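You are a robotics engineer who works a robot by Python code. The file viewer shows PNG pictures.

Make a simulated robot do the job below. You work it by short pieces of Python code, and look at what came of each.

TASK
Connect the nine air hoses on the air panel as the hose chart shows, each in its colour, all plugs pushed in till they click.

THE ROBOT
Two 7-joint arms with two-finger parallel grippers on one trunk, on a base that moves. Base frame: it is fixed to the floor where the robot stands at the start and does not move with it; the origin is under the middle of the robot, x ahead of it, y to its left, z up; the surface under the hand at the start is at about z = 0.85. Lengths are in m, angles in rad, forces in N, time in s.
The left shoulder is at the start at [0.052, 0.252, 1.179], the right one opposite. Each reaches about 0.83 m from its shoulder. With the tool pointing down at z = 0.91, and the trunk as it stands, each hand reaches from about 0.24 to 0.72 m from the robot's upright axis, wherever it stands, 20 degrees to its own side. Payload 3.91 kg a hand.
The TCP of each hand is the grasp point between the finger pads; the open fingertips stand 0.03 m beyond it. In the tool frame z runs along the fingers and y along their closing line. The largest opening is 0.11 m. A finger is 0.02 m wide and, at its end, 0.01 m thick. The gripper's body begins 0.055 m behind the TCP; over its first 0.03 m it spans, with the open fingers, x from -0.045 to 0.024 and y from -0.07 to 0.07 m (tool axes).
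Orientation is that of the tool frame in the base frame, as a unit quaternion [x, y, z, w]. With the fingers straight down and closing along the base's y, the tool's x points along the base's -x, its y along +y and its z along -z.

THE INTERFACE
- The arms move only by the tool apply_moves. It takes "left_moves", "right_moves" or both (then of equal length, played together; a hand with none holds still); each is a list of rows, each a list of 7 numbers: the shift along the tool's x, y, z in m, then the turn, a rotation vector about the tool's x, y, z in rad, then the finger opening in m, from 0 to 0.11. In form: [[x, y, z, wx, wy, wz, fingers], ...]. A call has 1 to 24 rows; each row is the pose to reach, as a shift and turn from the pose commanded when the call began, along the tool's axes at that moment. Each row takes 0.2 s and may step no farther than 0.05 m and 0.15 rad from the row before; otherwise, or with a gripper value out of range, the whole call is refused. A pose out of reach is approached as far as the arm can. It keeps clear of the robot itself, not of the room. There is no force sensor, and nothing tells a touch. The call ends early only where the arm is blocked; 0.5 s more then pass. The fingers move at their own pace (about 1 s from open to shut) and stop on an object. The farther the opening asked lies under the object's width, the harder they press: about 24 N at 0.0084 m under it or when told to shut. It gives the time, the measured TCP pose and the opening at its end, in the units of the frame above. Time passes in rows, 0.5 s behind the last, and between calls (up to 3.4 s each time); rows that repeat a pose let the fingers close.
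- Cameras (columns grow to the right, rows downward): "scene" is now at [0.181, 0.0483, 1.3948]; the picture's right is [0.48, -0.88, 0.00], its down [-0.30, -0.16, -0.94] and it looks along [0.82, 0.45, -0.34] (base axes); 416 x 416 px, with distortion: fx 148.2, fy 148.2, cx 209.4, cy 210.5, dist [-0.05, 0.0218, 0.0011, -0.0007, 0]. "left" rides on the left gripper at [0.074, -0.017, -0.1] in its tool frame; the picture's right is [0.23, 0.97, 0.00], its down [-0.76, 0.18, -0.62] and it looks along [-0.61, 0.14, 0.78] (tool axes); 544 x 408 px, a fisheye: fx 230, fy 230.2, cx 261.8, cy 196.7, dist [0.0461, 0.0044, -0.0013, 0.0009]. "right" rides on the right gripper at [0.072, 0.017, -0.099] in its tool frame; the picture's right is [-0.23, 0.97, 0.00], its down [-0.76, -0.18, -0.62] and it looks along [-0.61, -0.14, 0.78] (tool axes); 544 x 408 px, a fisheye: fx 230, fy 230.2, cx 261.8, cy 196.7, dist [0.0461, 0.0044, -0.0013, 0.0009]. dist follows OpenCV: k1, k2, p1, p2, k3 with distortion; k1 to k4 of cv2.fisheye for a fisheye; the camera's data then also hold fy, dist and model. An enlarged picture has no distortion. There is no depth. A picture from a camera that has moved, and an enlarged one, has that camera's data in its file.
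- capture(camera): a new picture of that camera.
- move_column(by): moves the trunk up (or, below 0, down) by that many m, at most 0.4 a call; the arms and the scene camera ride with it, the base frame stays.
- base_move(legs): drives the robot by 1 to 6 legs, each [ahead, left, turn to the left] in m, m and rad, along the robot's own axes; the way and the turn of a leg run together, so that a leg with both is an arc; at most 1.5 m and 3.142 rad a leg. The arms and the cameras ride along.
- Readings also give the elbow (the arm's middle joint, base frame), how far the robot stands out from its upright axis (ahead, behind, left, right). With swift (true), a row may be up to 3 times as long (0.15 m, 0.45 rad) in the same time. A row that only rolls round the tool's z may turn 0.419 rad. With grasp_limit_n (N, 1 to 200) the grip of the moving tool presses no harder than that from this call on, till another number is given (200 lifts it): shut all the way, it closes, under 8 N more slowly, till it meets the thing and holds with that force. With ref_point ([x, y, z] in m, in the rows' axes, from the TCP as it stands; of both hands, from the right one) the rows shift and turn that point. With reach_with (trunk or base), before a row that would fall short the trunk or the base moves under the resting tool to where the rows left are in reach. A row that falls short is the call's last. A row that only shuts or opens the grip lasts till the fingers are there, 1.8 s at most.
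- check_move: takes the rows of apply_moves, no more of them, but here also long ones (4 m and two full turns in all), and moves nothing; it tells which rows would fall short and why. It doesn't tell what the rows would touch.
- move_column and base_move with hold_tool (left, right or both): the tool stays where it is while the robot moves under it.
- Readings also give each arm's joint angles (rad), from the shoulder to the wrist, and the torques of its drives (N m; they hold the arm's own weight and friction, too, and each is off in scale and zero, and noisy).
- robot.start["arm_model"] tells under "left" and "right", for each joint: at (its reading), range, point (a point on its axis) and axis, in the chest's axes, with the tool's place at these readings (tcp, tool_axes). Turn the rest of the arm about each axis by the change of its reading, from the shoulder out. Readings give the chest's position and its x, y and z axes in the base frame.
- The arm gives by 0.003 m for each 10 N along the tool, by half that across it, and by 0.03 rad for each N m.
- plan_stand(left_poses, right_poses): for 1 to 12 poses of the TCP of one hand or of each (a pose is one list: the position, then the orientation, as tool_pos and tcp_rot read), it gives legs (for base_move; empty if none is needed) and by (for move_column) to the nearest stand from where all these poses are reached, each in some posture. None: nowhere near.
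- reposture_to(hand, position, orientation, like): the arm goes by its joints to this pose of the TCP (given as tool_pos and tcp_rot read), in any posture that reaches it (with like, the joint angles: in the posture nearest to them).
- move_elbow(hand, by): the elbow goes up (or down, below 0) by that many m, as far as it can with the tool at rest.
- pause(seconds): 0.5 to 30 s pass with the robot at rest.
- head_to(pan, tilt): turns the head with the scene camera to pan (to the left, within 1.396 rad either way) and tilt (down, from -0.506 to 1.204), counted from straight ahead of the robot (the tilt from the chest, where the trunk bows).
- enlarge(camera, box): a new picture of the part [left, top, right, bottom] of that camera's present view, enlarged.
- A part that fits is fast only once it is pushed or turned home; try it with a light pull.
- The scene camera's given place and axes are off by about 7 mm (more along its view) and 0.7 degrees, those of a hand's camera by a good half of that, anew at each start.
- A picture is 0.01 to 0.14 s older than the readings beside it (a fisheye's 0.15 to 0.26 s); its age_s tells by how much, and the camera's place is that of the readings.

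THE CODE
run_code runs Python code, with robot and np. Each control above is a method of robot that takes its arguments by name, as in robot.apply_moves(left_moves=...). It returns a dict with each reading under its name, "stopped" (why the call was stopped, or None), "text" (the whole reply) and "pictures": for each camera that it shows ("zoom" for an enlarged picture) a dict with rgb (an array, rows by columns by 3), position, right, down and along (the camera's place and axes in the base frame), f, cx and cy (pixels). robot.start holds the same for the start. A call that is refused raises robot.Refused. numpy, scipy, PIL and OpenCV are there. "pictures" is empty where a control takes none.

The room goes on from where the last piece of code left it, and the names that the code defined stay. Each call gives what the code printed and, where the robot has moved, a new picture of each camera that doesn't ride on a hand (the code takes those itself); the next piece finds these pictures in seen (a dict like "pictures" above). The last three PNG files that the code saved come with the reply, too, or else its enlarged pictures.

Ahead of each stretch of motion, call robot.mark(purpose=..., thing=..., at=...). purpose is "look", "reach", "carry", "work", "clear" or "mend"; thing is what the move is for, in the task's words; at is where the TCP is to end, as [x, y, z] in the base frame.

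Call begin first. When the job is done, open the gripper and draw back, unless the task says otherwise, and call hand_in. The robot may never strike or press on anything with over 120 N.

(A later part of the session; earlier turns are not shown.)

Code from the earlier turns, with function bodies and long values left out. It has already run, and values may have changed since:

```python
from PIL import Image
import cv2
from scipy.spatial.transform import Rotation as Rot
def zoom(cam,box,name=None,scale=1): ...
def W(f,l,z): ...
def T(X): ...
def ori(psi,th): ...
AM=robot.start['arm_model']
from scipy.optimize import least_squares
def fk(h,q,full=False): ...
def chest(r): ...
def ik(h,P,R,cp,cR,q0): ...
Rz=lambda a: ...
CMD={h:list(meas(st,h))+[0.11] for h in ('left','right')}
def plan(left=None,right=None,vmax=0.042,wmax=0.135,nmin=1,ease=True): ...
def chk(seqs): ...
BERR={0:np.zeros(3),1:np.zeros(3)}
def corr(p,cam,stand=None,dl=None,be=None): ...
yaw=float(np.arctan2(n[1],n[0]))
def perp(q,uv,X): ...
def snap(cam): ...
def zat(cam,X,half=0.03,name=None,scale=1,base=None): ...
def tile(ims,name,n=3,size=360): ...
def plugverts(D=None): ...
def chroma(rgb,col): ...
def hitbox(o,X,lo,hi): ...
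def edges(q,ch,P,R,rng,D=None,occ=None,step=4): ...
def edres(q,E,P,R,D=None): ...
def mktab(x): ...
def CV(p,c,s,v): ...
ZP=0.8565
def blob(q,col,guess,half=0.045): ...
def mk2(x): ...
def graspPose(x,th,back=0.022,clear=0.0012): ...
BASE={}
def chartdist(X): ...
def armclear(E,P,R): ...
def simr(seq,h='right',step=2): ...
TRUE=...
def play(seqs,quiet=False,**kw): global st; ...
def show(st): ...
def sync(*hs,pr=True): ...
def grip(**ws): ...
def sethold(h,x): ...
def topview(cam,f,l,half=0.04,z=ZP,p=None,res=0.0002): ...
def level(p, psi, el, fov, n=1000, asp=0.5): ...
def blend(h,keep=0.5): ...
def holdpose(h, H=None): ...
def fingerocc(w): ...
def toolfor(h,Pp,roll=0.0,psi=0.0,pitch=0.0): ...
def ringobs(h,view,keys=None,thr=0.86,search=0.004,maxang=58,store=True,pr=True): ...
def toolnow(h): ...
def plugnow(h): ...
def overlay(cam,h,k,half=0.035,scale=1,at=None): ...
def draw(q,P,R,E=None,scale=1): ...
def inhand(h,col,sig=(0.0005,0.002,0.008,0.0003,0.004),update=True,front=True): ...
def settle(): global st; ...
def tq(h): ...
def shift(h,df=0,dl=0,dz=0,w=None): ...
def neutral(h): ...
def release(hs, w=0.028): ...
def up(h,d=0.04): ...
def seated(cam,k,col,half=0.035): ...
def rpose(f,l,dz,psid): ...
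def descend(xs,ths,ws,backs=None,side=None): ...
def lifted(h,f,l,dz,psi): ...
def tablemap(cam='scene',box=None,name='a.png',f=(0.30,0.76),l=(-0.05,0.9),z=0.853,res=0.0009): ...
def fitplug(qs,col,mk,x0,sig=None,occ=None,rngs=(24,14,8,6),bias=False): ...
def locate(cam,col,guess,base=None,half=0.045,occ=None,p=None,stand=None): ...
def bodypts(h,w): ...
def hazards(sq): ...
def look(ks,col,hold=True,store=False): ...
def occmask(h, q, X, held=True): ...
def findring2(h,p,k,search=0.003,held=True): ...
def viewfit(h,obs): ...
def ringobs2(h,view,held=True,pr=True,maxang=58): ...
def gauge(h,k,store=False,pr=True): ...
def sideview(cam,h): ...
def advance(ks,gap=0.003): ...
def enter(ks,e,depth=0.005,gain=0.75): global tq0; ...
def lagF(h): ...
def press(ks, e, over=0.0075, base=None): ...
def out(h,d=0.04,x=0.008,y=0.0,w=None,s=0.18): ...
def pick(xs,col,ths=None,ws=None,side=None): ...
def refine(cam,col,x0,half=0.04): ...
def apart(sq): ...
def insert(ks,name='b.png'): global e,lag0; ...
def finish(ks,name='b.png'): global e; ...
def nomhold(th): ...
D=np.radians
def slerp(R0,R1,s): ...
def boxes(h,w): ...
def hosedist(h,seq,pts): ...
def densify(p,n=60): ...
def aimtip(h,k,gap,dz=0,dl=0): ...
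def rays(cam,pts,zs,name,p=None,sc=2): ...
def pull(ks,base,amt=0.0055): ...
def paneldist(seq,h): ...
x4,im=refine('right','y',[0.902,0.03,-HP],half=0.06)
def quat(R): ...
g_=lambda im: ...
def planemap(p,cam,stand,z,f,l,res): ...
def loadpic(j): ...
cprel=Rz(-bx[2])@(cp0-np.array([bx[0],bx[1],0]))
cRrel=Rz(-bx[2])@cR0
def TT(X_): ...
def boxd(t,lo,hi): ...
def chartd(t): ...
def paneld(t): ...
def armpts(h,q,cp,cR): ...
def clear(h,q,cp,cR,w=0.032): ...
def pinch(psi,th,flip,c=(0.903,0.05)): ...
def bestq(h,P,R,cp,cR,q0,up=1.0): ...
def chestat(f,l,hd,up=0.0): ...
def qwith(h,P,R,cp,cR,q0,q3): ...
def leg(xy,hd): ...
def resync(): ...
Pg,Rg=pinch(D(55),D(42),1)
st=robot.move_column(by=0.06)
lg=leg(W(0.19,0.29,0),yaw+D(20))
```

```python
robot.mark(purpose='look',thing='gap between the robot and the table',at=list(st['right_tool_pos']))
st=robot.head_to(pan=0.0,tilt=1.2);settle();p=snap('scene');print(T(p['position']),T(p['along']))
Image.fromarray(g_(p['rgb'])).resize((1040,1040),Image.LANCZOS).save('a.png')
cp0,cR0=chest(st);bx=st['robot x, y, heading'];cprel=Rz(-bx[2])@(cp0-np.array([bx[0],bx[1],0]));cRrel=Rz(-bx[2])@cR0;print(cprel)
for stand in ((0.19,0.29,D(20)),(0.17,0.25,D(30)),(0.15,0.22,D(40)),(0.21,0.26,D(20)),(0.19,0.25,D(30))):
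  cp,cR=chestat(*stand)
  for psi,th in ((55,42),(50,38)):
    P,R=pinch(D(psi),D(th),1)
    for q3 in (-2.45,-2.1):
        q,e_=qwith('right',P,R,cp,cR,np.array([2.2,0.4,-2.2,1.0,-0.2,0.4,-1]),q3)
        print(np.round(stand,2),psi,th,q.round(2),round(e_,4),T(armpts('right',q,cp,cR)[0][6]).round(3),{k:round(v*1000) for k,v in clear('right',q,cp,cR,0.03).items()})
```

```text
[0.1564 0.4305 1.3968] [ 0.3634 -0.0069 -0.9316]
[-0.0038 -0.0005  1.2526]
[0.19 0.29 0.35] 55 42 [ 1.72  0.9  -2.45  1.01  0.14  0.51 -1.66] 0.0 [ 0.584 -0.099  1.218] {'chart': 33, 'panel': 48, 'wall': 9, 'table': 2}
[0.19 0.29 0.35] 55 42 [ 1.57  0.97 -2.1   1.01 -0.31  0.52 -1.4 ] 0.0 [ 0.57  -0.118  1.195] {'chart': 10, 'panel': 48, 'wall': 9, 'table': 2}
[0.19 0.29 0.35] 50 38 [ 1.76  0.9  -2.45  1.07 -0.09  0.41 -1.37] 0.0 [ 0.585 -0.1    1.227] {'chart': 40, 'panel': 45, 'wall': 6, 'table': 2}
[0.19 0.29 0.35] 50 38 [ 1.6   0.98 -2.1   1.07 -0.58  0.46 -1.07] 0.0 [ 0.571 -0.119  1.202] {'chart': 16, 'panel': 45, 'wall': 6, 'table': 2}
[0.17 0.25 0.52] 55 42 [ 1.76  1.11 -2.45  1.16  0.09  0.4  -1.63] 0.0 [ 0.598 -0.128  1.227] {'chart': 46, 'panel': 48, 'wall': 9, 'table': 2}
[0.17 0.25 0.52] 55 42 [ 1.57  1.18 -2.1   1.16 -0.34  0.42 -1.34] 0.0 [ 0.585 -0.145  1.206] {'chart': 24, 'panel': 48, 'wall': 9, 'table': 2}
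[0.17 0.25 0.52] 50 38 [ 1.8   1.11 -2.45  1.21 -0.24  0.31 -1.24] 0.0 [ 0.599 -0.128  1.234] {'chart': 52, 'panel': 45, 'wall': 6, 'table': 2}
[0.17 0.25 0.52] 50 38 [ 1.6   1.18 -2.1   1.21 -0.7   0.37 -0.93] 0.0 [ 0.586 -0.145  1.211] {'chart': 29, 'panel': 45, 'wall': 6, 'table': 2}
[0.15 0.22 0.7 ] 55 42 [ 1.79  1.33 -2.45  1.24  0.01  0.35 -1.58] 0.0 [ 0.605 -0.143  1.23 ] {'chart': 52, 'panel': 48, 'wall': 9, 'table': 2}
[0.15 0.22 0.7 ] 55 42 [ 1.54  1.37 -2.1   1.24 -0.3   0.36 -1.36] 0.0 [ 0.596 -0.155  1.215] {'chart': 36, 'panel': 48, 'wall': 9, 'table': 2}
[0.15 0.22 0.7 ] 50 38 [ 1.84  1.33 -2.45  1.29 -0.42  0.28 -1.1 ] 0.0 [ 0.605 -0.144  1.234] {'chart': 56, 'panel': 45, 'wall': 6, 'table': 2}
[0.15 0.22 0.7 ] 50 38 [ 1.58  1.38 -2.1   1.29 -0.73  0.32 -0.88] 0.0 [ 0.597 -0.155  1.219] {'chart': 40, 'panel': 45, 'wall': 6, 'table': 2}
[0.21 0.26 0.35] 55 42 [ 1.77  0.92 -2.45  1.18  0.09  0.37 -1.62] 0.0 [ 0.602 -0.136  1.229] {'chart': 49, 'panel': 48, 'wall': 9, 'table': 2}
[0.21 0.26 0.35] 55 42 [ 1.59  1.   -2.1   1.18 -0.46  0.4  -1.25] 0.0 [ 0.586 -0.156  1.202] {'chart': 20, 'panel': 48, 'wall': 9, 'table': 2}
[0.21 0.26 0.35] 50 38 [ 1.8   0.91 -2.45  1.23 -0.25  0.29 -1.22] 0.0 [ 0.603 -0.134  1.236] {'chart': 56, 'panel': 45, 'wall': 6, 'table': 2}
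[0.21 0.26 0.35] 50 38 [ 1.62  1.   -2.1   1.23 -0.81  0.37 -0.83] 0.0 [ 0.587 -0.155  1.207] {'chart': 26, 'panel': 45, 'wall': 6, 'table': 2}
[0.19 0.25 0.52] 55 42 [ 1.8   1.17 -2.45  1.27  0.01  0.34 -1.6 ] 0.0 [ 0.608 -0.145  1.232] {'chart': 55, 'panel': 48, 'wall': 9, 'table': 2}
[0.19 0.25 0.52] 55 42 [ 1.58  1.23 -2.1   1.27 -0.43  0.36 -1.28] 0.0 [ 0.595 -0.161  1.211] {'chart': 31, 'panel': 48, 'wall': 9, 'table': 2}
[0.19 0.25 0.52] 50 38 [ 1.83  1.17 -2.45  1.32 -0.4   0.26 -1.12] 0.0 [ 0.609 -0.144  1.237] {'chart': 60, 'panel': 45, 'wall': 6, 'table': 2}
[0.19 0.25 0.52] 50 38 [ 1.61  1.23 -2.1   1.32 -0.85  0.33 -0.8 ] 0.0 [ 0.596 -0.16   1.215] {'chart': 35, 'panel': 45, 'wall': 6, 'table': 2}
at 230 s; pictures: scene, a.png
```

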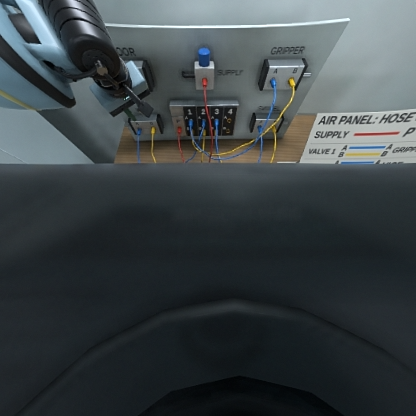

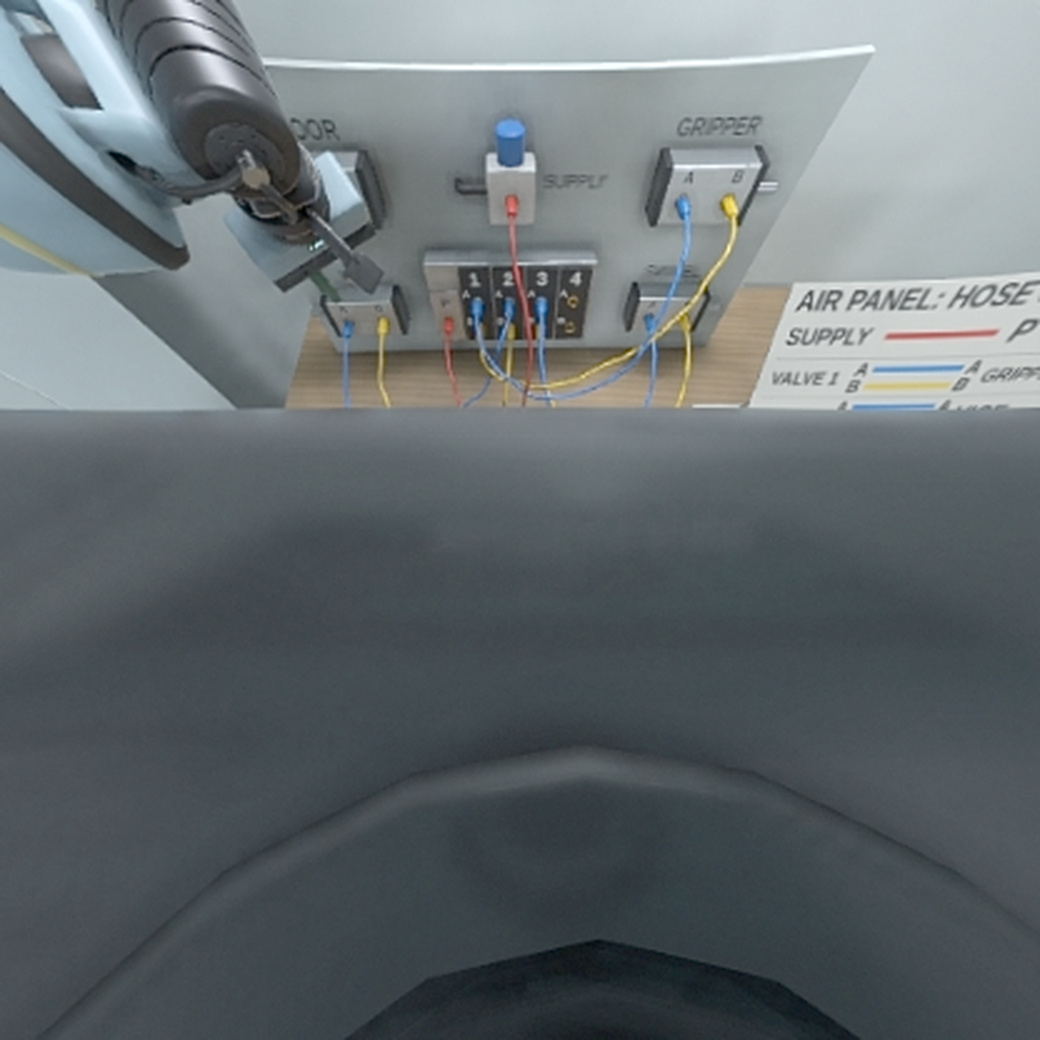

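```python
robot.mark(purpose='reach',thing='yellow hose behind the air panel',at=Pg.tolist())
st=robot.head_to(pan=-1.05,tilt=0.45)
lg=leg(W(0.15,0.22,0),yaw+D(40));print(lg)
st=robot.base_move(legs=[lg],hold_tool='right');print(st['text']);show(st)
b=st['robot x, y, heading'];print(T(np.array([b[0],b[1],0])),np.degrees(b[2]-yaw))
resync();p=snap('scene');Image.fromarray(p['rgb']).resize((832,832),Image.LANCZOS).save('a.png')
Image.fromarray(BASE['right']['rgb'][::-1,::-1]).resize((1088,816),Image.LANCZOS).save('b.png')
```

```text
[0.006506893761951767, -0.23317137918785508, 0.716314708170113]
time: 237.5
left_tool_pos: [0.3142, 0.7541, 1.1198]
left_tcp_rot: [-0.634, 0.732, 0.085, 0.234]
left_width: 0.0238
left_joint angles: [1.815, 0.78, -1.545, 1.944, -1.995, 1.545, -1.361]
left_joint torques: [15.32, -0.6, 7.19, -0.44, -0.37, 0.0, 0.04]
left_elbow: [-0.0304, 0.7534, 1.2683]
right_tool_pos: [0.7793, 0.3284, 1.376]
right_tcp_rot: [0.604, 0.674, 0.318, 0.283]
right_width: 0.024
right_joint angles: [2.47, 0.934, -1.794, 1.688, -1.981, 1.698, -0.297]
right_joint torques: [13.33, -7.07, 9.28, -3.47, -1.06, -0.15, -0.06]
right_elbow: [0.6134, 0.0251, 1.395]
trunk travel left (down, up): [-0.502, 0.012]
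robot x, y, heading: [0.1248, 0.2357, 0.812]
stands out: [0.554, 0.28, 0.528, 0.576]
chest position: [0.1183, 0.2325, 1.2542]
chest axes: [[0.6796, 0.7126, -0.1742], [-0.7236, 0.6902, 0.0005], [0.1206, 0.1257, 0.9847]]
head pan, tilt: [-1.049, 0.45]
t 237.5 stopped: None
left tcp [0.4002 0.7122 1.1198] w 0.0238 elbow [0.058 0.752 1.268] q [ 1.82  0.78 -1.54  1.94 -2.    1.54 -1.36] 
right tcp [0.8124 0.235  1.376 ] w 0.024 elbow [ 0.612 -0.047  1.395] q [ 2.47  0.93 -1.79  1.69 -1.98  1.7  -0.3 ] {'elbow': np.float64(0.283), 'fore': np.float64(0.283), 'hand': np.float64(0.381)}
[0.1515 0.2195 0.    ] 39.810081211535
left cam-tcp [0.4011 0.7113 1.1196] vs aim mm [-178.3   72.7   59.8] mrad [ -4.1  -1.7 711. ] | vs true [-178.9   71.3   59.6] [ -0.7  -1.  711.1]
right cam-tcp [0.81   0.2343 1.3763] vs aim mm [-14.9  -0.6  84.9] mrad [  4.  -35.8  -8.9] | vs true [-15.   -0.7  86.3] [ -0.2 -39.8  -6. ]
at 238 s; pictures: scene, a.png, b.png
```

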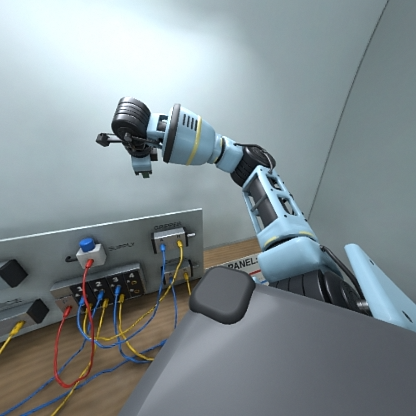

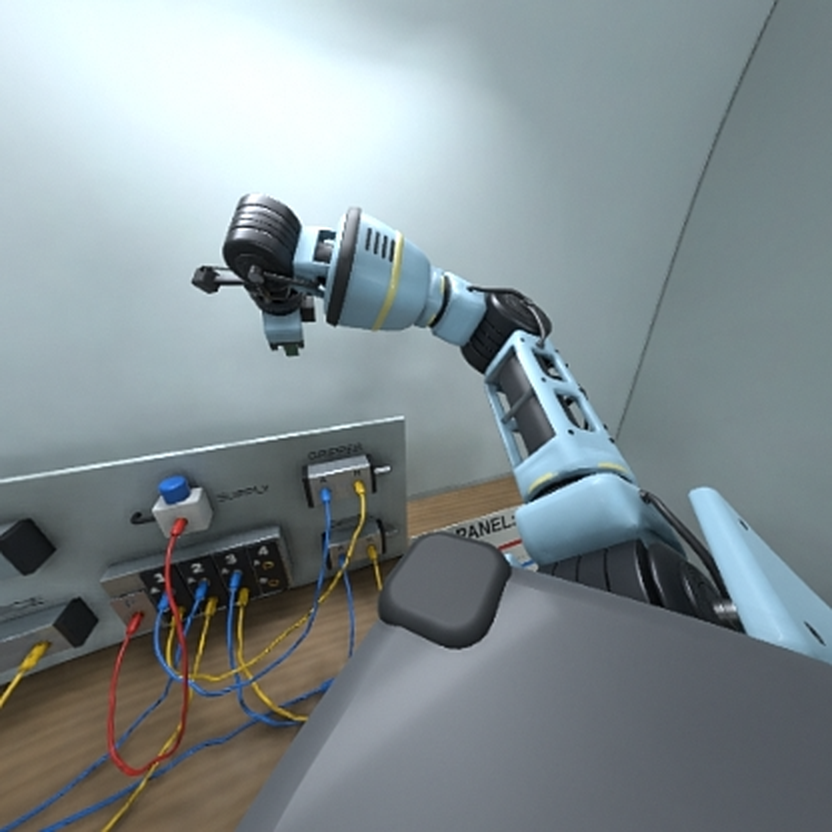

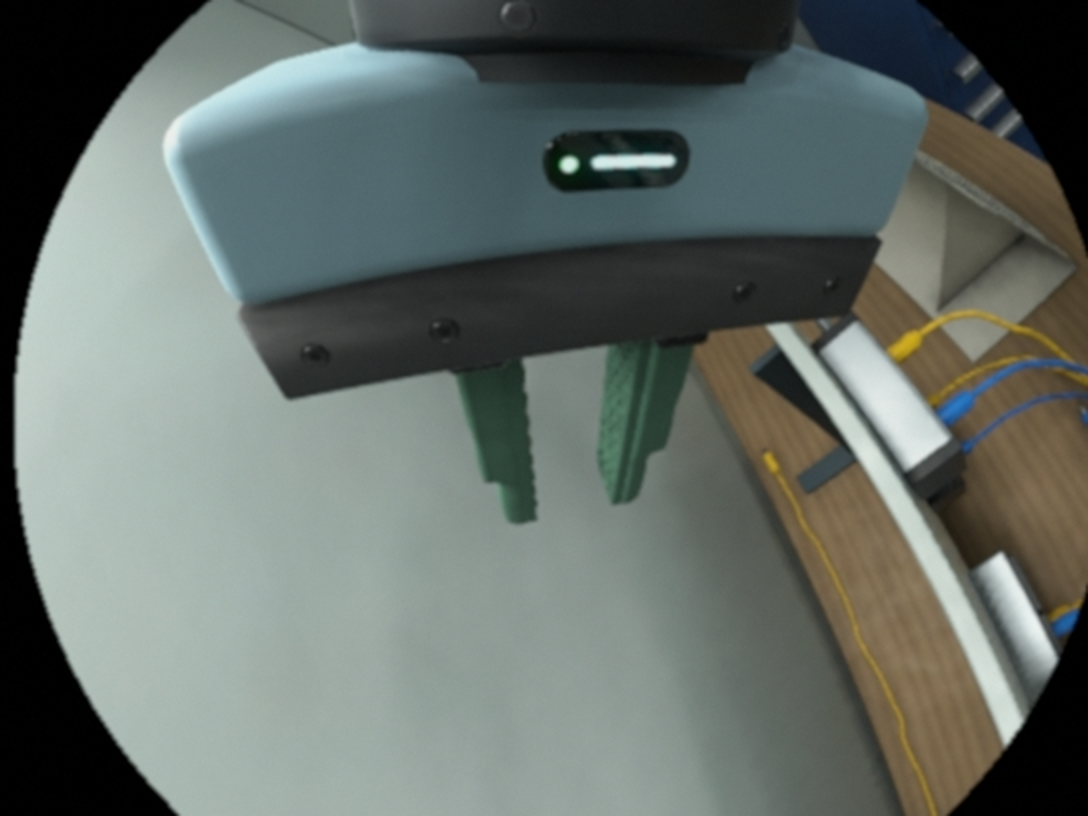

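```python
STAND=2;BERR[2]=np.zeros(3)
x4b,im=refine('right','y',x4,half=0.06)
def simc(seq,h='right',step=2):
    cp,cR=chest(st);q=np.array(st[h+'_joint angles'])
    for i,(P,R_,w) in enumerate(seq):
        q,e_=ik(h,P,R_,cp,cR,q)
        if i%step==0 or i==len(seq)-1: print(i,T(P).round(3),q.round(2),round(e_,4),T(armpts(h,q,cp,cR)[0][6]).round(3),{k:round(v*1000) for k,v in clear(h,q,cp,cR,max(w,0.012)).items()})
Pg,Rg=pinch(D(55),D(42),1);print(T(Pg))
a={'right':[(W(0.835,0.06,1.32),slerp(CMD['right'][1],Rg,0.6),0.028,0.36),(W(0.862,0.005,1.16),Rg,0.03,0.66),(Pg+W(-0.018,-0.018,0.10),Rg,0.03,1)]}
sq=plan(**a);chk(sq);simc(sq['right'])
chk({'right':[sq['right'][i] for i in range(0,len(sq['right']),2)]+[(Pg,Rg,0.03)]})
```

```text
right refined [ 0.9004  0.0332 -1.5668] from [ 0.9029  0.0333 -1.5584] n 63 med 0.23
[0.8935 0.0364 0.8805]
20 rows: every row is in reach
0 [0.812 0.215 1.376] [ 2.48  1.   -1.78  1.72 -1.96  1.7  -0.29] 0.0 [ 0.609 -0.067  1.384] {'chart': 170, 'panel': 130, 'wall': 89, 'table': 487}
2 [0.816 0.169 1.37 ] [ 2.5   1.13 -1.75  1.74 -1.89  1.68 -0.3 ] 0.0 [ 0.601 -0.106  1.362] {'chart': 161, 'panel': 124, 'wall': 84, 'table': 480}
4 [0.823 0.118 1.355] [ 2.52  1.28 -1.72  1.74 -1.81  1.65 -0.31] 0.0 [ 0.589 -0.146  1.332] {'chart': 146, 'panel': 112, 'wall': 78, 'table': 465}
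6 [0.831 0.073 1.331] [ 2.51  1.43 -1.7   1.71 -1.7   1.59 -0.32] 0.0 [ 0.573 -0.177  1.301] {'chart': 118, 'panel': 95, 'wall': 69, 'table': 441}
8 [0.842 0.04  1.291] [ 2.47  1.55 -1.71  1.67 -1.6   1.5  -0.33] 0.0 [ 0.556 -0.2    1.272] {'chart': 88, 'panel': 70, 'wall': 58, 'table': 404}
10 [0.855 0.013 1.218] [ 2.4   1.68 -1.81  1.64 -1.49  1.31 -0.38] 0.0 [ 0.532 -0.222  1.24 ] {'chart': 61, 'panel': 61, 'wall': 46, 'table': 335}
12 [0.863 0.005 1.147] [ 2.34  1.74 -1.95  1.59 -1.36  1.11 -0.45] 0.0 [ 0.519 -0.232  1.225] {'chart': 51, 'panel': 56, 'wall': 39, 'table': 268}
14 [0.869 0.005 1.088] [ 2.29  1.74 -2.08  1.57 -1.32  0.94 -0.52] 0.0 [ 0.518 -0.232  1.222] {'chart': 48, 'panel': 60, 'wall': 33, 'table': 209}
16 [0.873 0.009 1.037] [ 2.25  1.71 -2.21  1.53 -1.24  0.78 -0.61] 0.0 [ 0.524 -0.227  1.224] {'chart': 43, 'panel': 61, 'wall': 29, 'table': 158}
18 [0.875 0.015 0.996] [ 2.2   1.65 -2.33  1.5  -1.12  0.63 -0.7 ] 0.0 [ 0.537 -0.218  1.23 ] {'chart': 41, 'panel': 56, 'wall': 27, 'table': 117}
19 [0.875 0.018 0.98 ] [ 2.18  1.62 -2.38  1.48 -1.04  0.57 -0.75] 0.0 [ 0.544 -0.212  1.233] {'chart': 41, 'panel': 53, 'wall': 27, 'table': 101}
11 rows: every row is in reach
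at 238 s; pictures: scene, 1245_zoom.png
```

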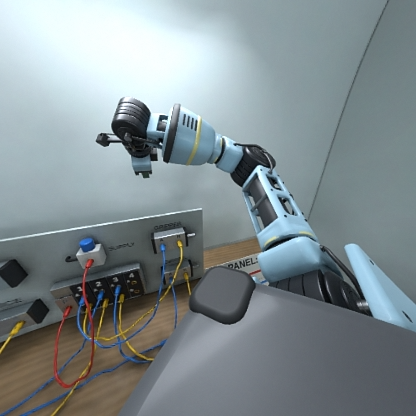

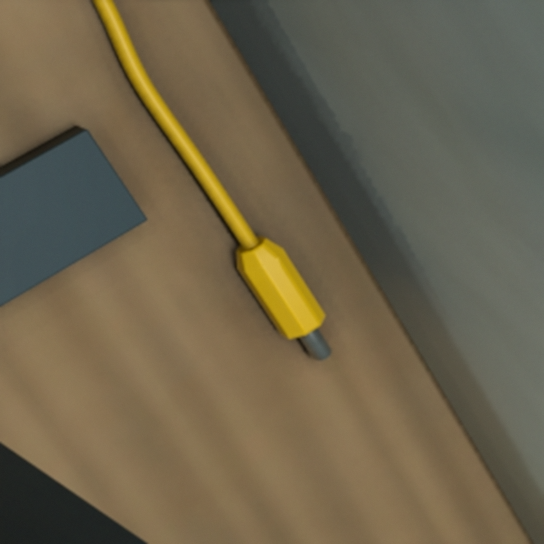

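```python
def nowclear(h='right'):
    cp,cR=chest(st);q=np.array(st[h+'_joint angles']);c={k:round(v*1000) for k,v in clear(h,q,cp,cR,max(st[h+'_width'],0.012)).items()};print('now',c);return c
seq=sq['right']
play({'right':seq[:12]});c=nowclear()
simc(seq[12:])
```

```text
t 241.3 stopped: None
left tcp [0.4    0.7126 1.1199] w 0.0238 elbow [0.062 0.754 1.265] q [ 1.83  0.78 -1.54  1.96 -1.99  1.56 -1.36] 
right tcp [0.8611 0.0074 1.1788] w 0.0301 elbow [ 0.523 -0.231  1.234] q [ 2.24  1.72 -1.75  1.61 -1.4   1.19 -0.42] {'elbow': np.float64(0.125), 'fore': np.float64(0.125), 'hand': np.float64(0.291)}
now {'chart': 55, 'panel': 52, 'wall': 41, 'table': 297}
0 [0.863 0.005 1.147] [ 2.22  1.74 -1.82  1.6  -1.34  1.1  -0.44] 0.0 [ 0.519 -0.233  1.228] {'chart': 53, 'panel': 56, 'wall': 39, 'table': 268}
2 [0.869 0.005 1.088] [ 2.16  1.74 -1.95  1.58 -1.29  0.93 -0.52] 0.0 [ 0.518 -0.233  1.225] {'chart': 50, 'panel': 60, 'wall': 33, 'table': 209}
4 [0.873 0.009 1.037] [ 2.11  1.7  -2.07  1.55 -1.22  0.77 -0.6 ] 0.0 [ 0.525 -0.228  1.226] {'chart': 44, 'panel': 61, 'wall': 29, 'table': 158}
6 [0.875 0.015 0.996] [ 2.06  1.65 -2.17  1.51 -1.12  0.63 -0.69] 0.0 [ 0.537 -0.219  1.229] {'chart': 40, 'panel': 56, 'wall': 27, 'table': 117}
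7 [0.875 0.018 0.98 ] [ 2.04  1.62 -2.21  1.49 -1.06  0.57 -0.73] 0.0 [ 0.543 -0.214  1.23 ] {'chart': 39, 'panel': 53, 'wall': 27, 'table': 101}
at 241 s; pictures: scene
```

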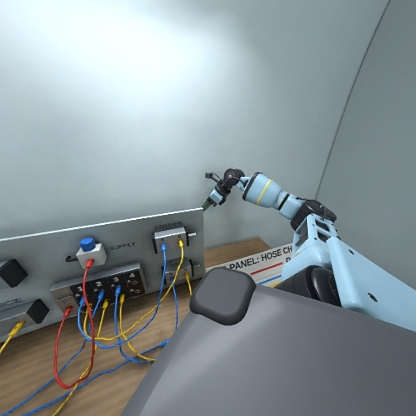

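```python
play({'right':seq[12:]});settle();sync('right');c=nowclear()
x4c,im=refine('right','y',x4b,half=0.045)
q=corr(BASE['right'],'right');im2=np.ascontiguousarray(cv2.resize(BASE['right']['rgb'],None,fx=2,fy=2,interpolation=cv2.INTER_CUBIC))
Image.fromarray(im2).save('a.png');Image.fromarray(np.ascontiguousarray(im[::-1,::-1]).astype(np.uint8)).save('b.png')
p=snap('scene');zoom('scene',[190,170,350,310],'c.png')
```

```text
t 243.4 stopped: None
left tcp [0.4    0.7127 1.1199] w 0.0238 elbow [0.06  0.753 1.266] q [ 1.82  0.78 -1.53  1.95 -2.    1.55 -1.36] 
right tcp [0.8785 0.0191 0.9817] w 0.0301 elbow [ 0.545 -0.213  1.234] q [ 2.05  1.61 -2.24  1.48 -1.04  0.57 -0.74] {'elbow': np.float64(0.12), 'fore': np.float64(0.101), 'hand': np.float64(0.241)}
right cam-tcp [0.8741 0.0188 0.9799] vs aim mm [-1.3  0.4 -0.6] mrad [ 1.1  3.2 -2.3] | vs true [-1.3  0.4 -0.6] [ 1.1  3.2 -2.3]
now {'chart': 42, 'panel': 53, 'wall': 25, 'table': 102}
right refined [ 0.8993  0.0359 -1.5593] from [ 0.9004  0.0332 -1.5668] n 93 med 0.1
at 244 s; pictures: scene, a.png, b.png, c.png
```

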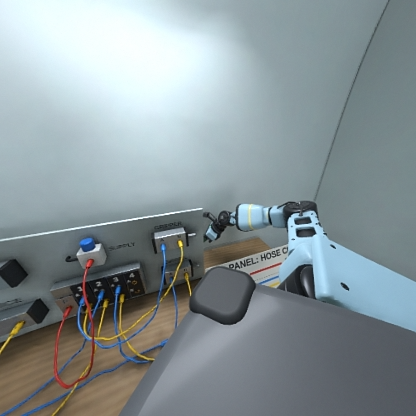

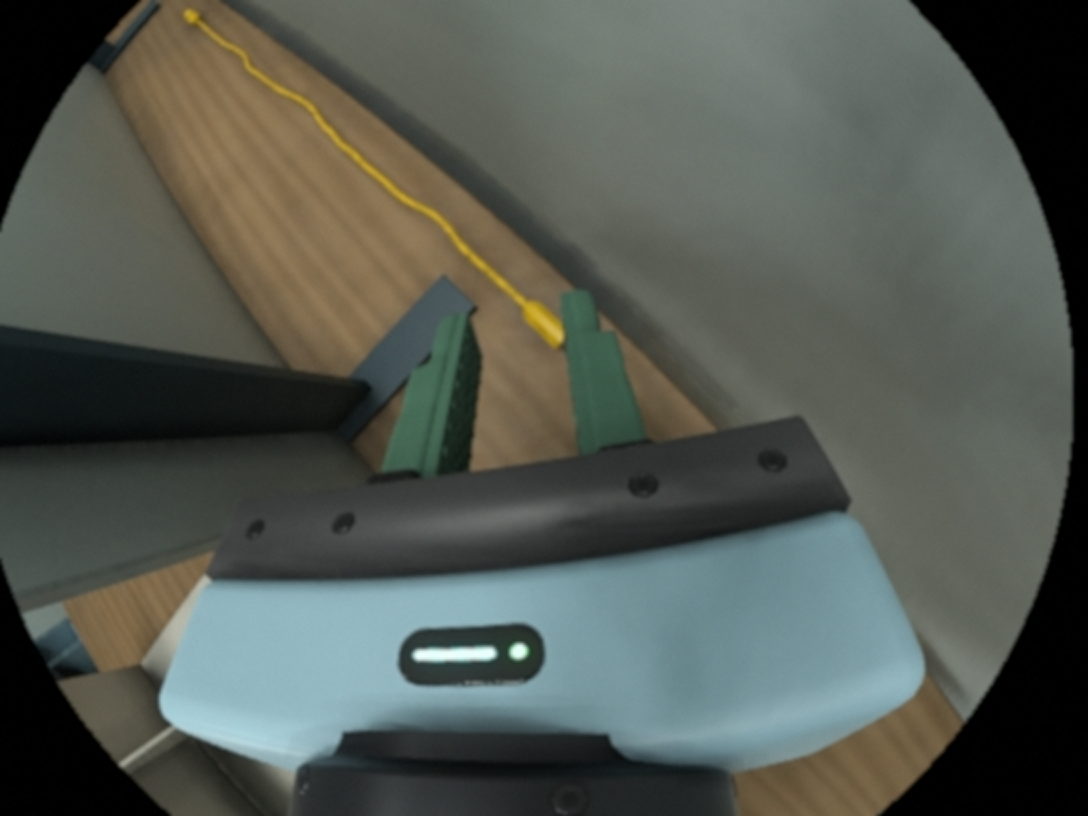

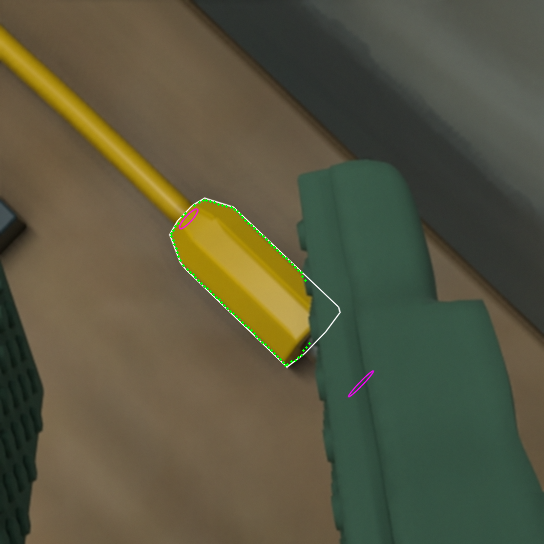

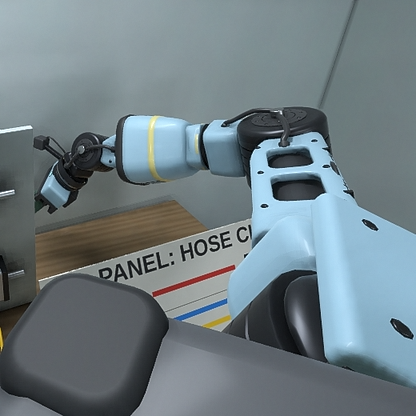

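```python
Pg,Rg=pinch(D(55),D(42),1,c=(x4c[0]-0.0005,x4c[1]+0.014));Pg=Pg+0.003*np.array([np.cos(yaw+D(55)),np.sin(yaw+D(55)),0])
blend('right');sq=plan(right=[(Pg+W(-0.003,-0.003,0.03),Rg,0.032),(Pg,Rg,0.032)],vmax=0.022);r=chk(sq);simc(sq['right'])
if 'every row' in r['text']:
    robot.mark(purpose='reach',thing='plug of the yellow hose behind the air panel',at=Pg.tolist())
    play(sq);settle();sync('right');nowclear();print('miss',T(CMD['right'][0]-Pg)*1000)
    zat('right',W(0.9,0.05,ZP),0.04,'a.png',base=BASE['right'])
```

```text
6 rows: every row is in reach
0 [0.878 0.023 0.968] [ 2.03  1.58 -2.27  1.46 -0.98  0.52 -0.79] 0.0 [ 0.551 -0.206  1.234] {'chart': 42, 'panel': 50, 'wall': 24, 'table': 89}
2 [0.885 0.032 0.931] [ 1.88  1.48 -2.28  1.38 -0.69  0.41 -1.01] 0.0 [ 0.574 -0.182  1.235] {'chart': 46, 'panel': 45, 'wall': 16, 'table': 52}
4 [0.89  0.038 0.893] [ 1.64  1.39 -2.17  1.28 -0.39  0.36 -1.27] 0.0 [ 0.59  -0.16   1.222] {'chart': 40, 'panel': 44, 'wall': 11, 'table': 14}
5 [0.891 0.039 0.88 ] [ 1.56  1.36 -2.12  1.24 -0.31  0.36 -1.35] 0.0 [ 0.594 -0.154  1.215] {'chart': 35, 'panel': 44, 'wall': 10, 'table': 1}
t 245.5 stopped: None
left tcp [0.3998 0.7125 1.12  ] w 0.0238 elbow [0.061 0.748 1.269] q [ 1.81  0.78 -1.54  1.94 -2.    1.55 -1.36] 
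right tcp [0.8933 0.04   0.8811] w 0.0318 elbow [ 0.592 -0.154  1.21 ] q [ 1.47  1.36 -2.01  1.22 -0.36  0.37 -1.32] {'elbow': np.float64(0.097), 'fore': np.float64(0.09), 'hand': np.float64(0.272)}
right cam-tcp [0.891  0.0382 0.8798] vs aim mm [ 0.1 -0.5 -0.6] mrad [ 1.2 -3.6 -3.3] | vs true [-0.7 -0.3 -0.9] [ 1.8 -2.  -4.5]
now {'chart': 31, 'panel': 44, 'wall': 10, 'table': 2}
miss [ 0.1041 -0.4871 -0.6381]
at 246 s; pictures: scene, a.png
```

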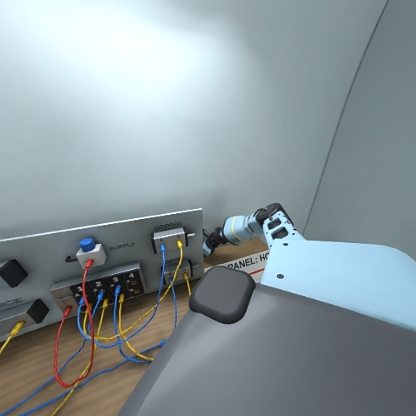

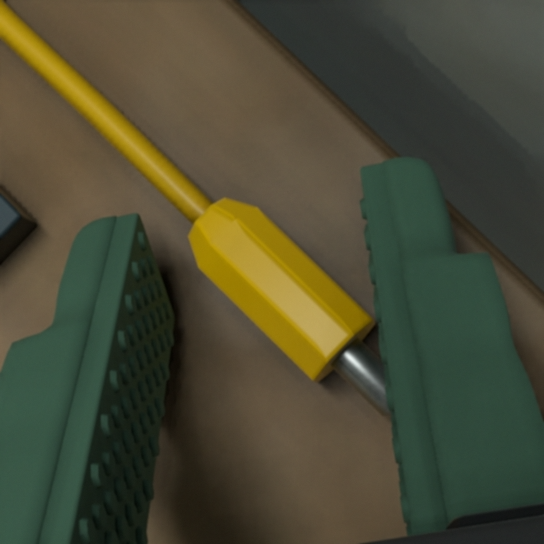

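```python
grip(right=0.0);settle();sync('right');print(st['right_width']);nowclear()
zat('right',W(0.9,0.05,ZP),0.04,'a.png',base=BASE['right']);Image.fromarray(BASE['right']['rgb']).resize((1088,816),Image.LANCZOS).save('b.png')
```

```text
right cam-tcp [0.8914 0.0402 0.8822] vs aim mm [0.3 2.  2.3] mrad [1.9 1.3 1.6] | vs true [-0.4  1.7  1.4] [ 3.7 -0.7 -2.9]
0.0115
now {'chart': 31, 'panel': 45, 'wall': 12, 'table': 3}
at 247 s; pictures: scene, a.png, b.png
```

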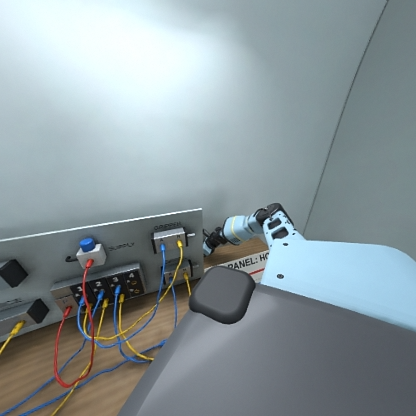

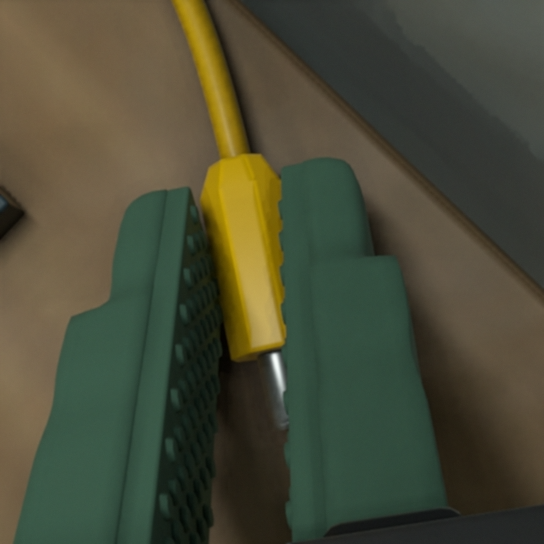

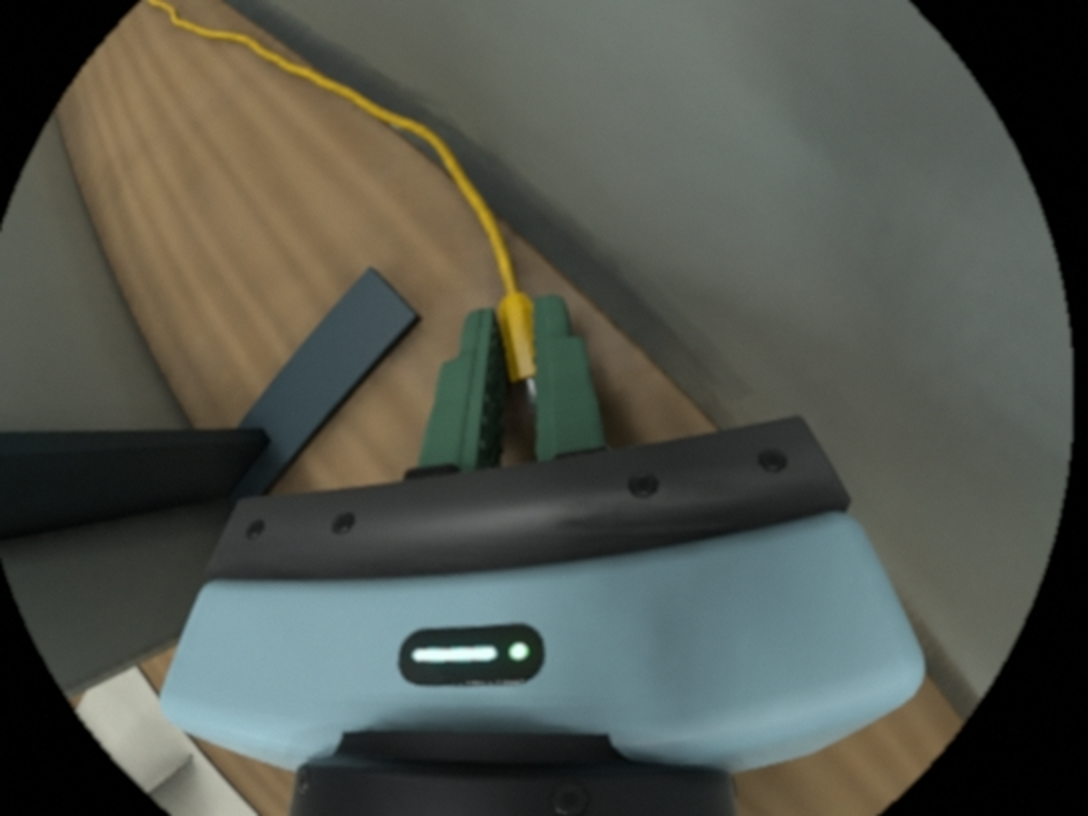

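```python
def fl(psi,th): return ori(yaw+D(psi)+np.pi,-D(th))
blend('right',0.3)
a={'right':[(W(0.872,0.025,0.925),fl(58,42),0,0.14),(W(0.858,-0.012,1.04),fl(66,46),0,0.36),(W(0.85,-0.09,1.28),fl(68,56),0,0.72),(W(0.81,-0.14,1.45),fl(68,68),0,1)]}
sq=plan(**a,vmax=0.036);r=chk(sq);simc(sq['right'])
```

```text
26 rows: every row is in reach
0 [0.888 0.037 0.887] [ 1.49  1.38 -2.02  1.25 -0.39  0.37 -1.3 ] 0.0 [ 0.588 -0.159  1.215] {'chart': 33, 'panel': 43, 'wall': 16, 'table': 8}
2 [0.879 0.032 0.903] [ 1.56  1.44 -2.05  1.31 -0.5   0.39 -1.22] 0.0 [ 0.578 -0.173  1.224] {'chart': 36, 'panel': 43, 'wall': 24, 'table': 24}
4 [0.872 0.024 0.927] [ 1.64  1.51 -2.05  1.38 -0.65  0.45 -1.13] 0.0 [ 0.565 -0.189  1.232] {'chart': 38, 'panel': 49, 'wall': 30, 'table': 48}
6 [0.865 0.013 0.963] [ 1.69  1.59 -1.99  1.42 -0.73  0.56 -1.11] 0.0 [ 0.546 -0.208  1.237] {'chart': 40, 'panel': 56, 'wall': 35, 'table': 85}
8 [ 0.86  -0.003  1.011] [ 1.75  1.68 -1.9   1.45 -0.81  0.72 -1.09] 0.0 [ 0.526 -0.226  1.241] {'chart': 48, 'panel': 66, 'wall': 39, 'table': 133}
10 [ 0.857 -0.021  1.066] [ 1.8   1.74 -1.78  1.45 -0.85  0.89 -1.07] 0.0 [ 0.509 -0.239  1.243] {'chart': 58, 'panel': 84, 'wall': 41, 'table': 189}
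12 [ 0.855 -0.041  1.13 ] [ 1.85  1.79 -1.64  1.43 -0.89  1.05 -1.02] 0.0 [ 0.497 -0.246  1.244] {'chart': 72, 'panel': 105, 'wall': 43, 'table': 253}
14 [ 0.853 -0.063  1.197] [ 1.9   1.79 -1.49  1.36 -0.92  1.24 -0.97] 0.0 [ 0.496 -0.247  1.246] {'chart': 79, 'panel': 121, 'wall': 46, 'table': 321}
16 [ 0.851 -0.084  1.26 ] [ 1.96  1.75 -1.34  1.25 -0.97  1.42 -0.92] 0.0 [ 0.507 -0.24   1.251] {'chart': 79, 'panel': 138, 'wall': 48, 'table': 385}
18 [ 0.847 -0.101  1.315] [ 2.03  1.69 -1.2   1.13 -1.02  1.57 -0.88] 0.0 [ 0.521 -0.23   1.258] {'chart': 81, 'panel': 168, 'wall': 53, 'table': 441}
20 [ 0.837 -0.115  1.363] [ 2.11  1.62 -1.07  1.04 -1.1   1.69 -0.83] 0.0 [ 0.533 -0.22   1.267] {'chart': 86, 'panel': 200, 'wall': 64, 'table': 490}
22 [ 0.825 -0.127  1.404] [ 2.21  1.56 -0.97  0.96 -1.2   1.8  -0.78] 0.0 [ 0.545 -0.208  1.279] {'chart': 96, 'panel': 232, 'wall': 77, 'table': 532}
24 [ 0.814 -0.136  1.437] [ 2.32  1.49 -0.9   0.89 -1.3   1.89 -0.75] 0.0 [ 0.554 -0.197  1.294] {'chart': 110, 'panel': 259, 'wall': 88, 'table': 566}
25 [ 0.81 -0.14  1.45] [ 2.37  1.46 -0.88  0.85 -1.34  1.92 -0.74] 0.0 [ 0.557 -0.193  1.302] {'chart': 118, 'panel': 256, 'wall': 93, 'table': 580}
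at 247 s; pictures: scene
```

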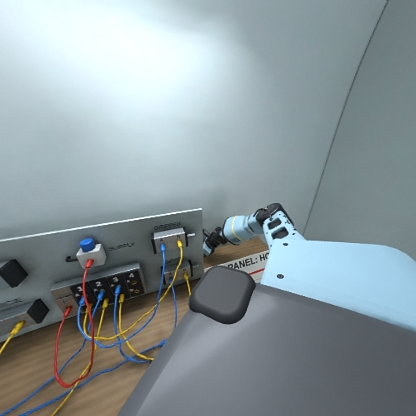

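```python
robot.mark(purpose='carry',thing='yellow hose, out from behind the air panel',at=W(0.81,-0.14,1.45).tolist())
seq=sq['right'];play({'right':seq[:16]});settle();sync('right');nowclear()
Image.fromarray(BASE['right']['rgb']).resize((1088,816),Image.LANCZOS).save('a.png');p=snap('scene');zoom('scene',[170,130,330,290],'b.png',2)
```

```text
t 251.0 stopped: None
left tcp [0.4003 0.7132 1.1199] w 0.0238 elbow [0.06  0.752 1.272] q [ 1.8   0.78 -1.54  1.94 -2.    1.54 -1.36] 
right tcp [ 0.8517 -0.0753  1.2269] w 0.0115 elbow [ 0.5   -0.245  1.244] q [ 2.04  1.78 -1.5   1.31 -0.97  1.34 -0.94] {'elbow': np.float64(0.143), 'fore': np.float64(0.141), 'hand': np.float64(0.306)}
right cam-tcp [ 0.8513 -0.0744  1.225 ] vs aim mm [-0.5 -0.8 -4.3] mrad [ 5.3 -0.7 -0. ] | vs true [-0.8 -0.6 -4. ] [ 6.4 -0.9 -0.9]
now {'chart': 74, 'panel': 128, 'wall': 47, 'table': 352}
at 252 s; pictures: scene, a.png, b.png
```

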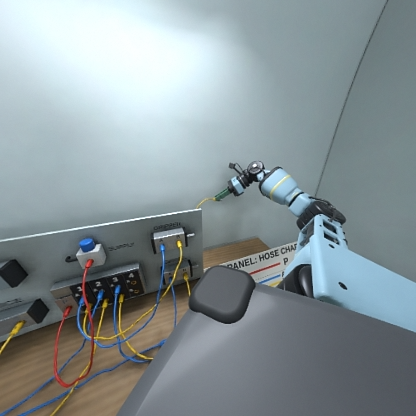

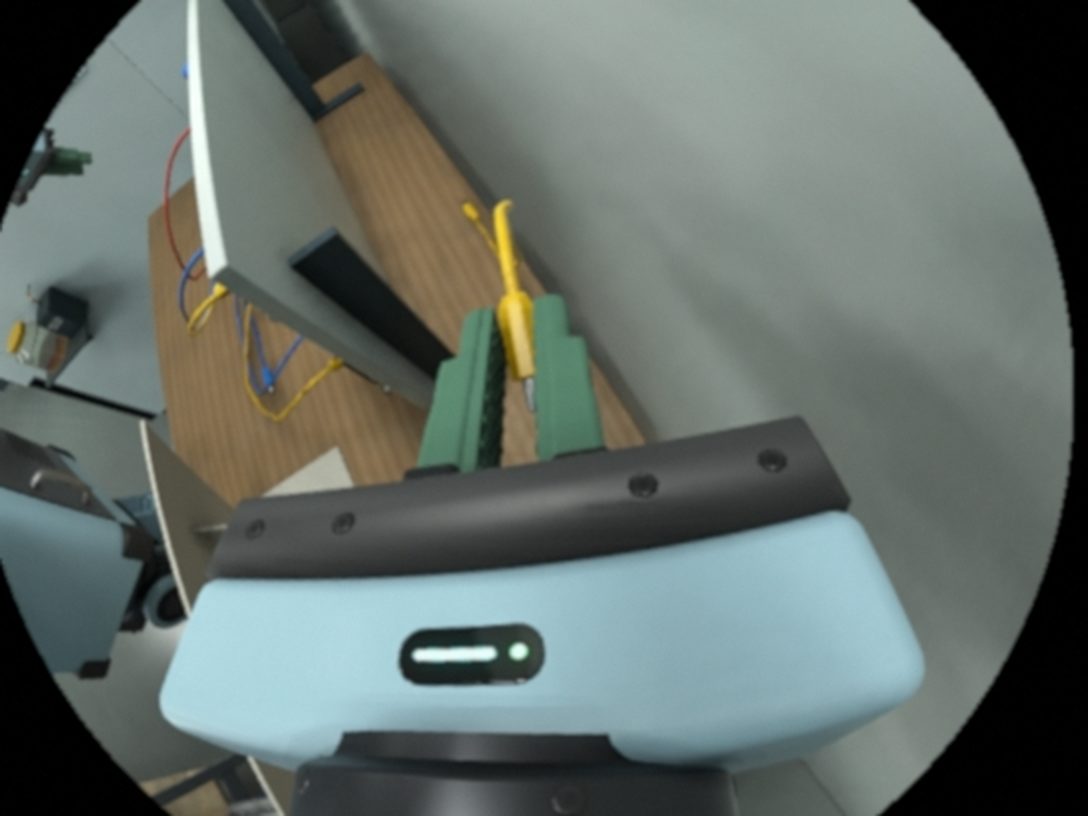

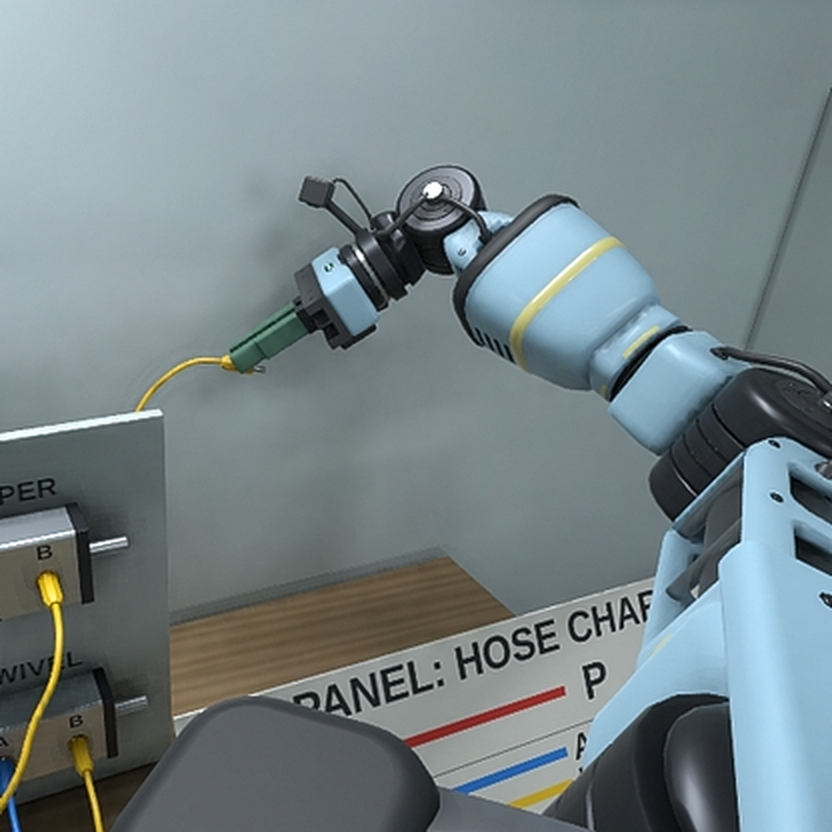

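```python
blend('right',0.0)
for end,psi,th in (((0.76,-0.12,1.66),42,82),((0.76,-0.12,1.68),35,88),((0.74,-0.12,1.68),45,88)):
    a={'right':[(W(0.835,-0.125,1.43),fl(56,68),0,0.48),(W(*end),fl(psi,th),0,1)]}
    sq=plan(**a,vmax=0.036);r=chk(sq);simc(sq['right'],step=4)
```

```text
16 rows: every row is in reach
0 [ 0.851 -0.08   1.245] [ 2.06  1.77 -1.46  1.3  -0.98  1.37 -0.91] 0.0 [ 0.502 -0.244  1.244] {'chart': 74, 'panel': 133, 'wall': 49, 'table': 369}
4 [ 0.844 -0.112  1.342] [ 2.15  1.72 -1.23  1.21 -1.1   1.5  -0.76] 0.0 [ 0.511 -0.238  1.252] {'chart': 78, 'panel': 188, 'wall': 65, 'table': 468}
8 [ 0.828 -0.125  1.472] [ 2.35  1.53 -0.97  1.09 -1.39  1.65 -0.53] 0.0 [ 0.546 -0.206  1.289] {'chart': 106, 'panel': 270, 'wall': 78, 'table': 600}
12 [ 0.788 -0.123  1.596] [ 2.65  1.29 -0.89  1.01 -1.71  1.75 -0.35] 0.0 [ 0.56  -0.171  1.355] {'chart': 167, 'panel': 256, 'wall': 117, 'table': 714}
15 [ 0.76 -0.12  1.66] [ 2.81  1.15 -0.9   0.93 -1.86  1.76 -0.29] 0.0 [ 0.551 -0.154  1.4  ] {'chart': 193, 'panel': 271, 'wall': 145, 'table': 774}
17 rows: every row is in reach
0 [ 0.851 -0.08   1.243] [ 2.05  1.77 -1.47  1.3  -0.98  1.36 -0.91] 0.0 [ 0.502 -0.244  1.244] {'chart': 74, 'panel': 133, 'wall': 49, 'table': 368}
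4 [ 0.844 -0.11   1.331] [ 2.14  1.74 -1.26  1.22 -1.08  1.48 -0.77] 0.0 [ 0.509 -0.24   1.25 ] {'chart': 78, 'panel': 181, 'wall': 63, 'table': 457}
8 [ 0.832 -0.125  1.456] [ 2.31  1.57 -0.99  1.12 -1.34  1.61 -0.55] 0.0 [ 0.54  -0.213  1.28 ] {'chart': 98, 'panel': 273, 'wall': 75, 'table': 584}
12 [ 0.796 -0.124  1.586] [ 2.56  1.36 -0.87  1.12 -1.68  1.64 -0.31] 0.0 [ 0.559 -0.182  1.332] {'chart': 148, 'panel': 255, 'wall': 109, 'table': 700}
16 [ 0.76 -0.12  1.68] [ 2.76  1.17 -0.87  1.05 -1.93  1.65 -0.2 ] 0.0 [ 0.555 -0.155  1.391] {'chart': 187, 'panel': 264, 'wall': 145, 'table': 787}
17 rows: every row is in reach
0 [ 0.851 -0.079  1.243] [ 2.05  1.77 -1.47  1.3  -0.98  1.36 -0.91] 0.0 [ 0.502 -0.244  1.244] {'chart': 74, 'panel': 133, 'wall': 49, 'table': 368}
4 [ 0.845 -0.109  1.331] [ 2.14  1.74 -1.26  1.22 -1.08  1.48 -0.77] 0.0 [ 0.509 -0.24   1.25 ] {'chart': 78, 'panel': 181, 'wall': 63, 'table': 457}
8 [ 0.831 -0.126  1.456] [ 2.32  1.56 -0.99  1.09 -1.33  1.63 -0.56] 0.0 [ 0.541 -0.212  1.282] {'chart': 99, 'panel': 273, 'wall': 76, 'table': 584}
12 [ 0.787 -0.125  1.586] [ 2.6   1.34 -0.87  1.04 -1.6   1.71 -0.37] 0.0 [ 0.559 -0.18   1.339] {'chart': 155, 'panel': 257, 'wall': 119, 'table': 701}
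16 [ 0.74 -0.12  1.68] [ 2.82  1.15 -0.87  0.96 -1.79  1.72 -0.27] 0.0 [ 0.549 -0.156  1.399] {'chart': 193, 'panel': 273, 'wall': 166, 'table': 787}
at 252 s; pictures: scene
```

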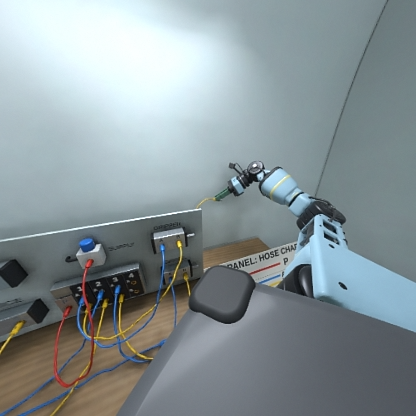

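```python
robot.mark(purpose='carry',thing='yellow hose, out from behind the air panel',at=W(0.74,-0.12,1.68).tolist())
play(sq);settle();sync('right');nowclear()
Image.fromarray(BASE['right']['rgb']).resize((816,612),Image.LANCZOS).save('a.png');p=snap('scene');Image.fromarray(p['rgb']).resize((1040,1040),Image.LANCZOS).save('b.png')
```

```text
t 255.5 stopped: None
left tcp [0.4006 0.7129 1.1199] w 0.0238 elbow [0.06  0.752 1.272] q [ 1.8   0.78 -1.54  1.94 -2.    1.54 -1.36] 
right tcp [ 0.741  -0.1203  1.6818] w 0.0115 elbow [ 0.553 -0.15   1.402] q [ 2.77  1.13 -0.76  0.96 -1.85  1.74 -0.28] {'elbow': np.float64(0.287), 'fore': np.float64(0.287), 'hand': np.float64(0.573)}
right cam-tcp [ 0.7407 -0.1198  1.6791] vs aim mm [ 0.7  0.2 -0.9] mrad [ 1.6 -3.6 -2.1] | vs true [ 0.7  0.2 -0.9] [ 1.6 -3.6 -2.1]
now {'chart': 193, 'panel': 268, 'wall': 166, 'table': 788}
at 257 s; pictures: scene, a.png, b.png
```

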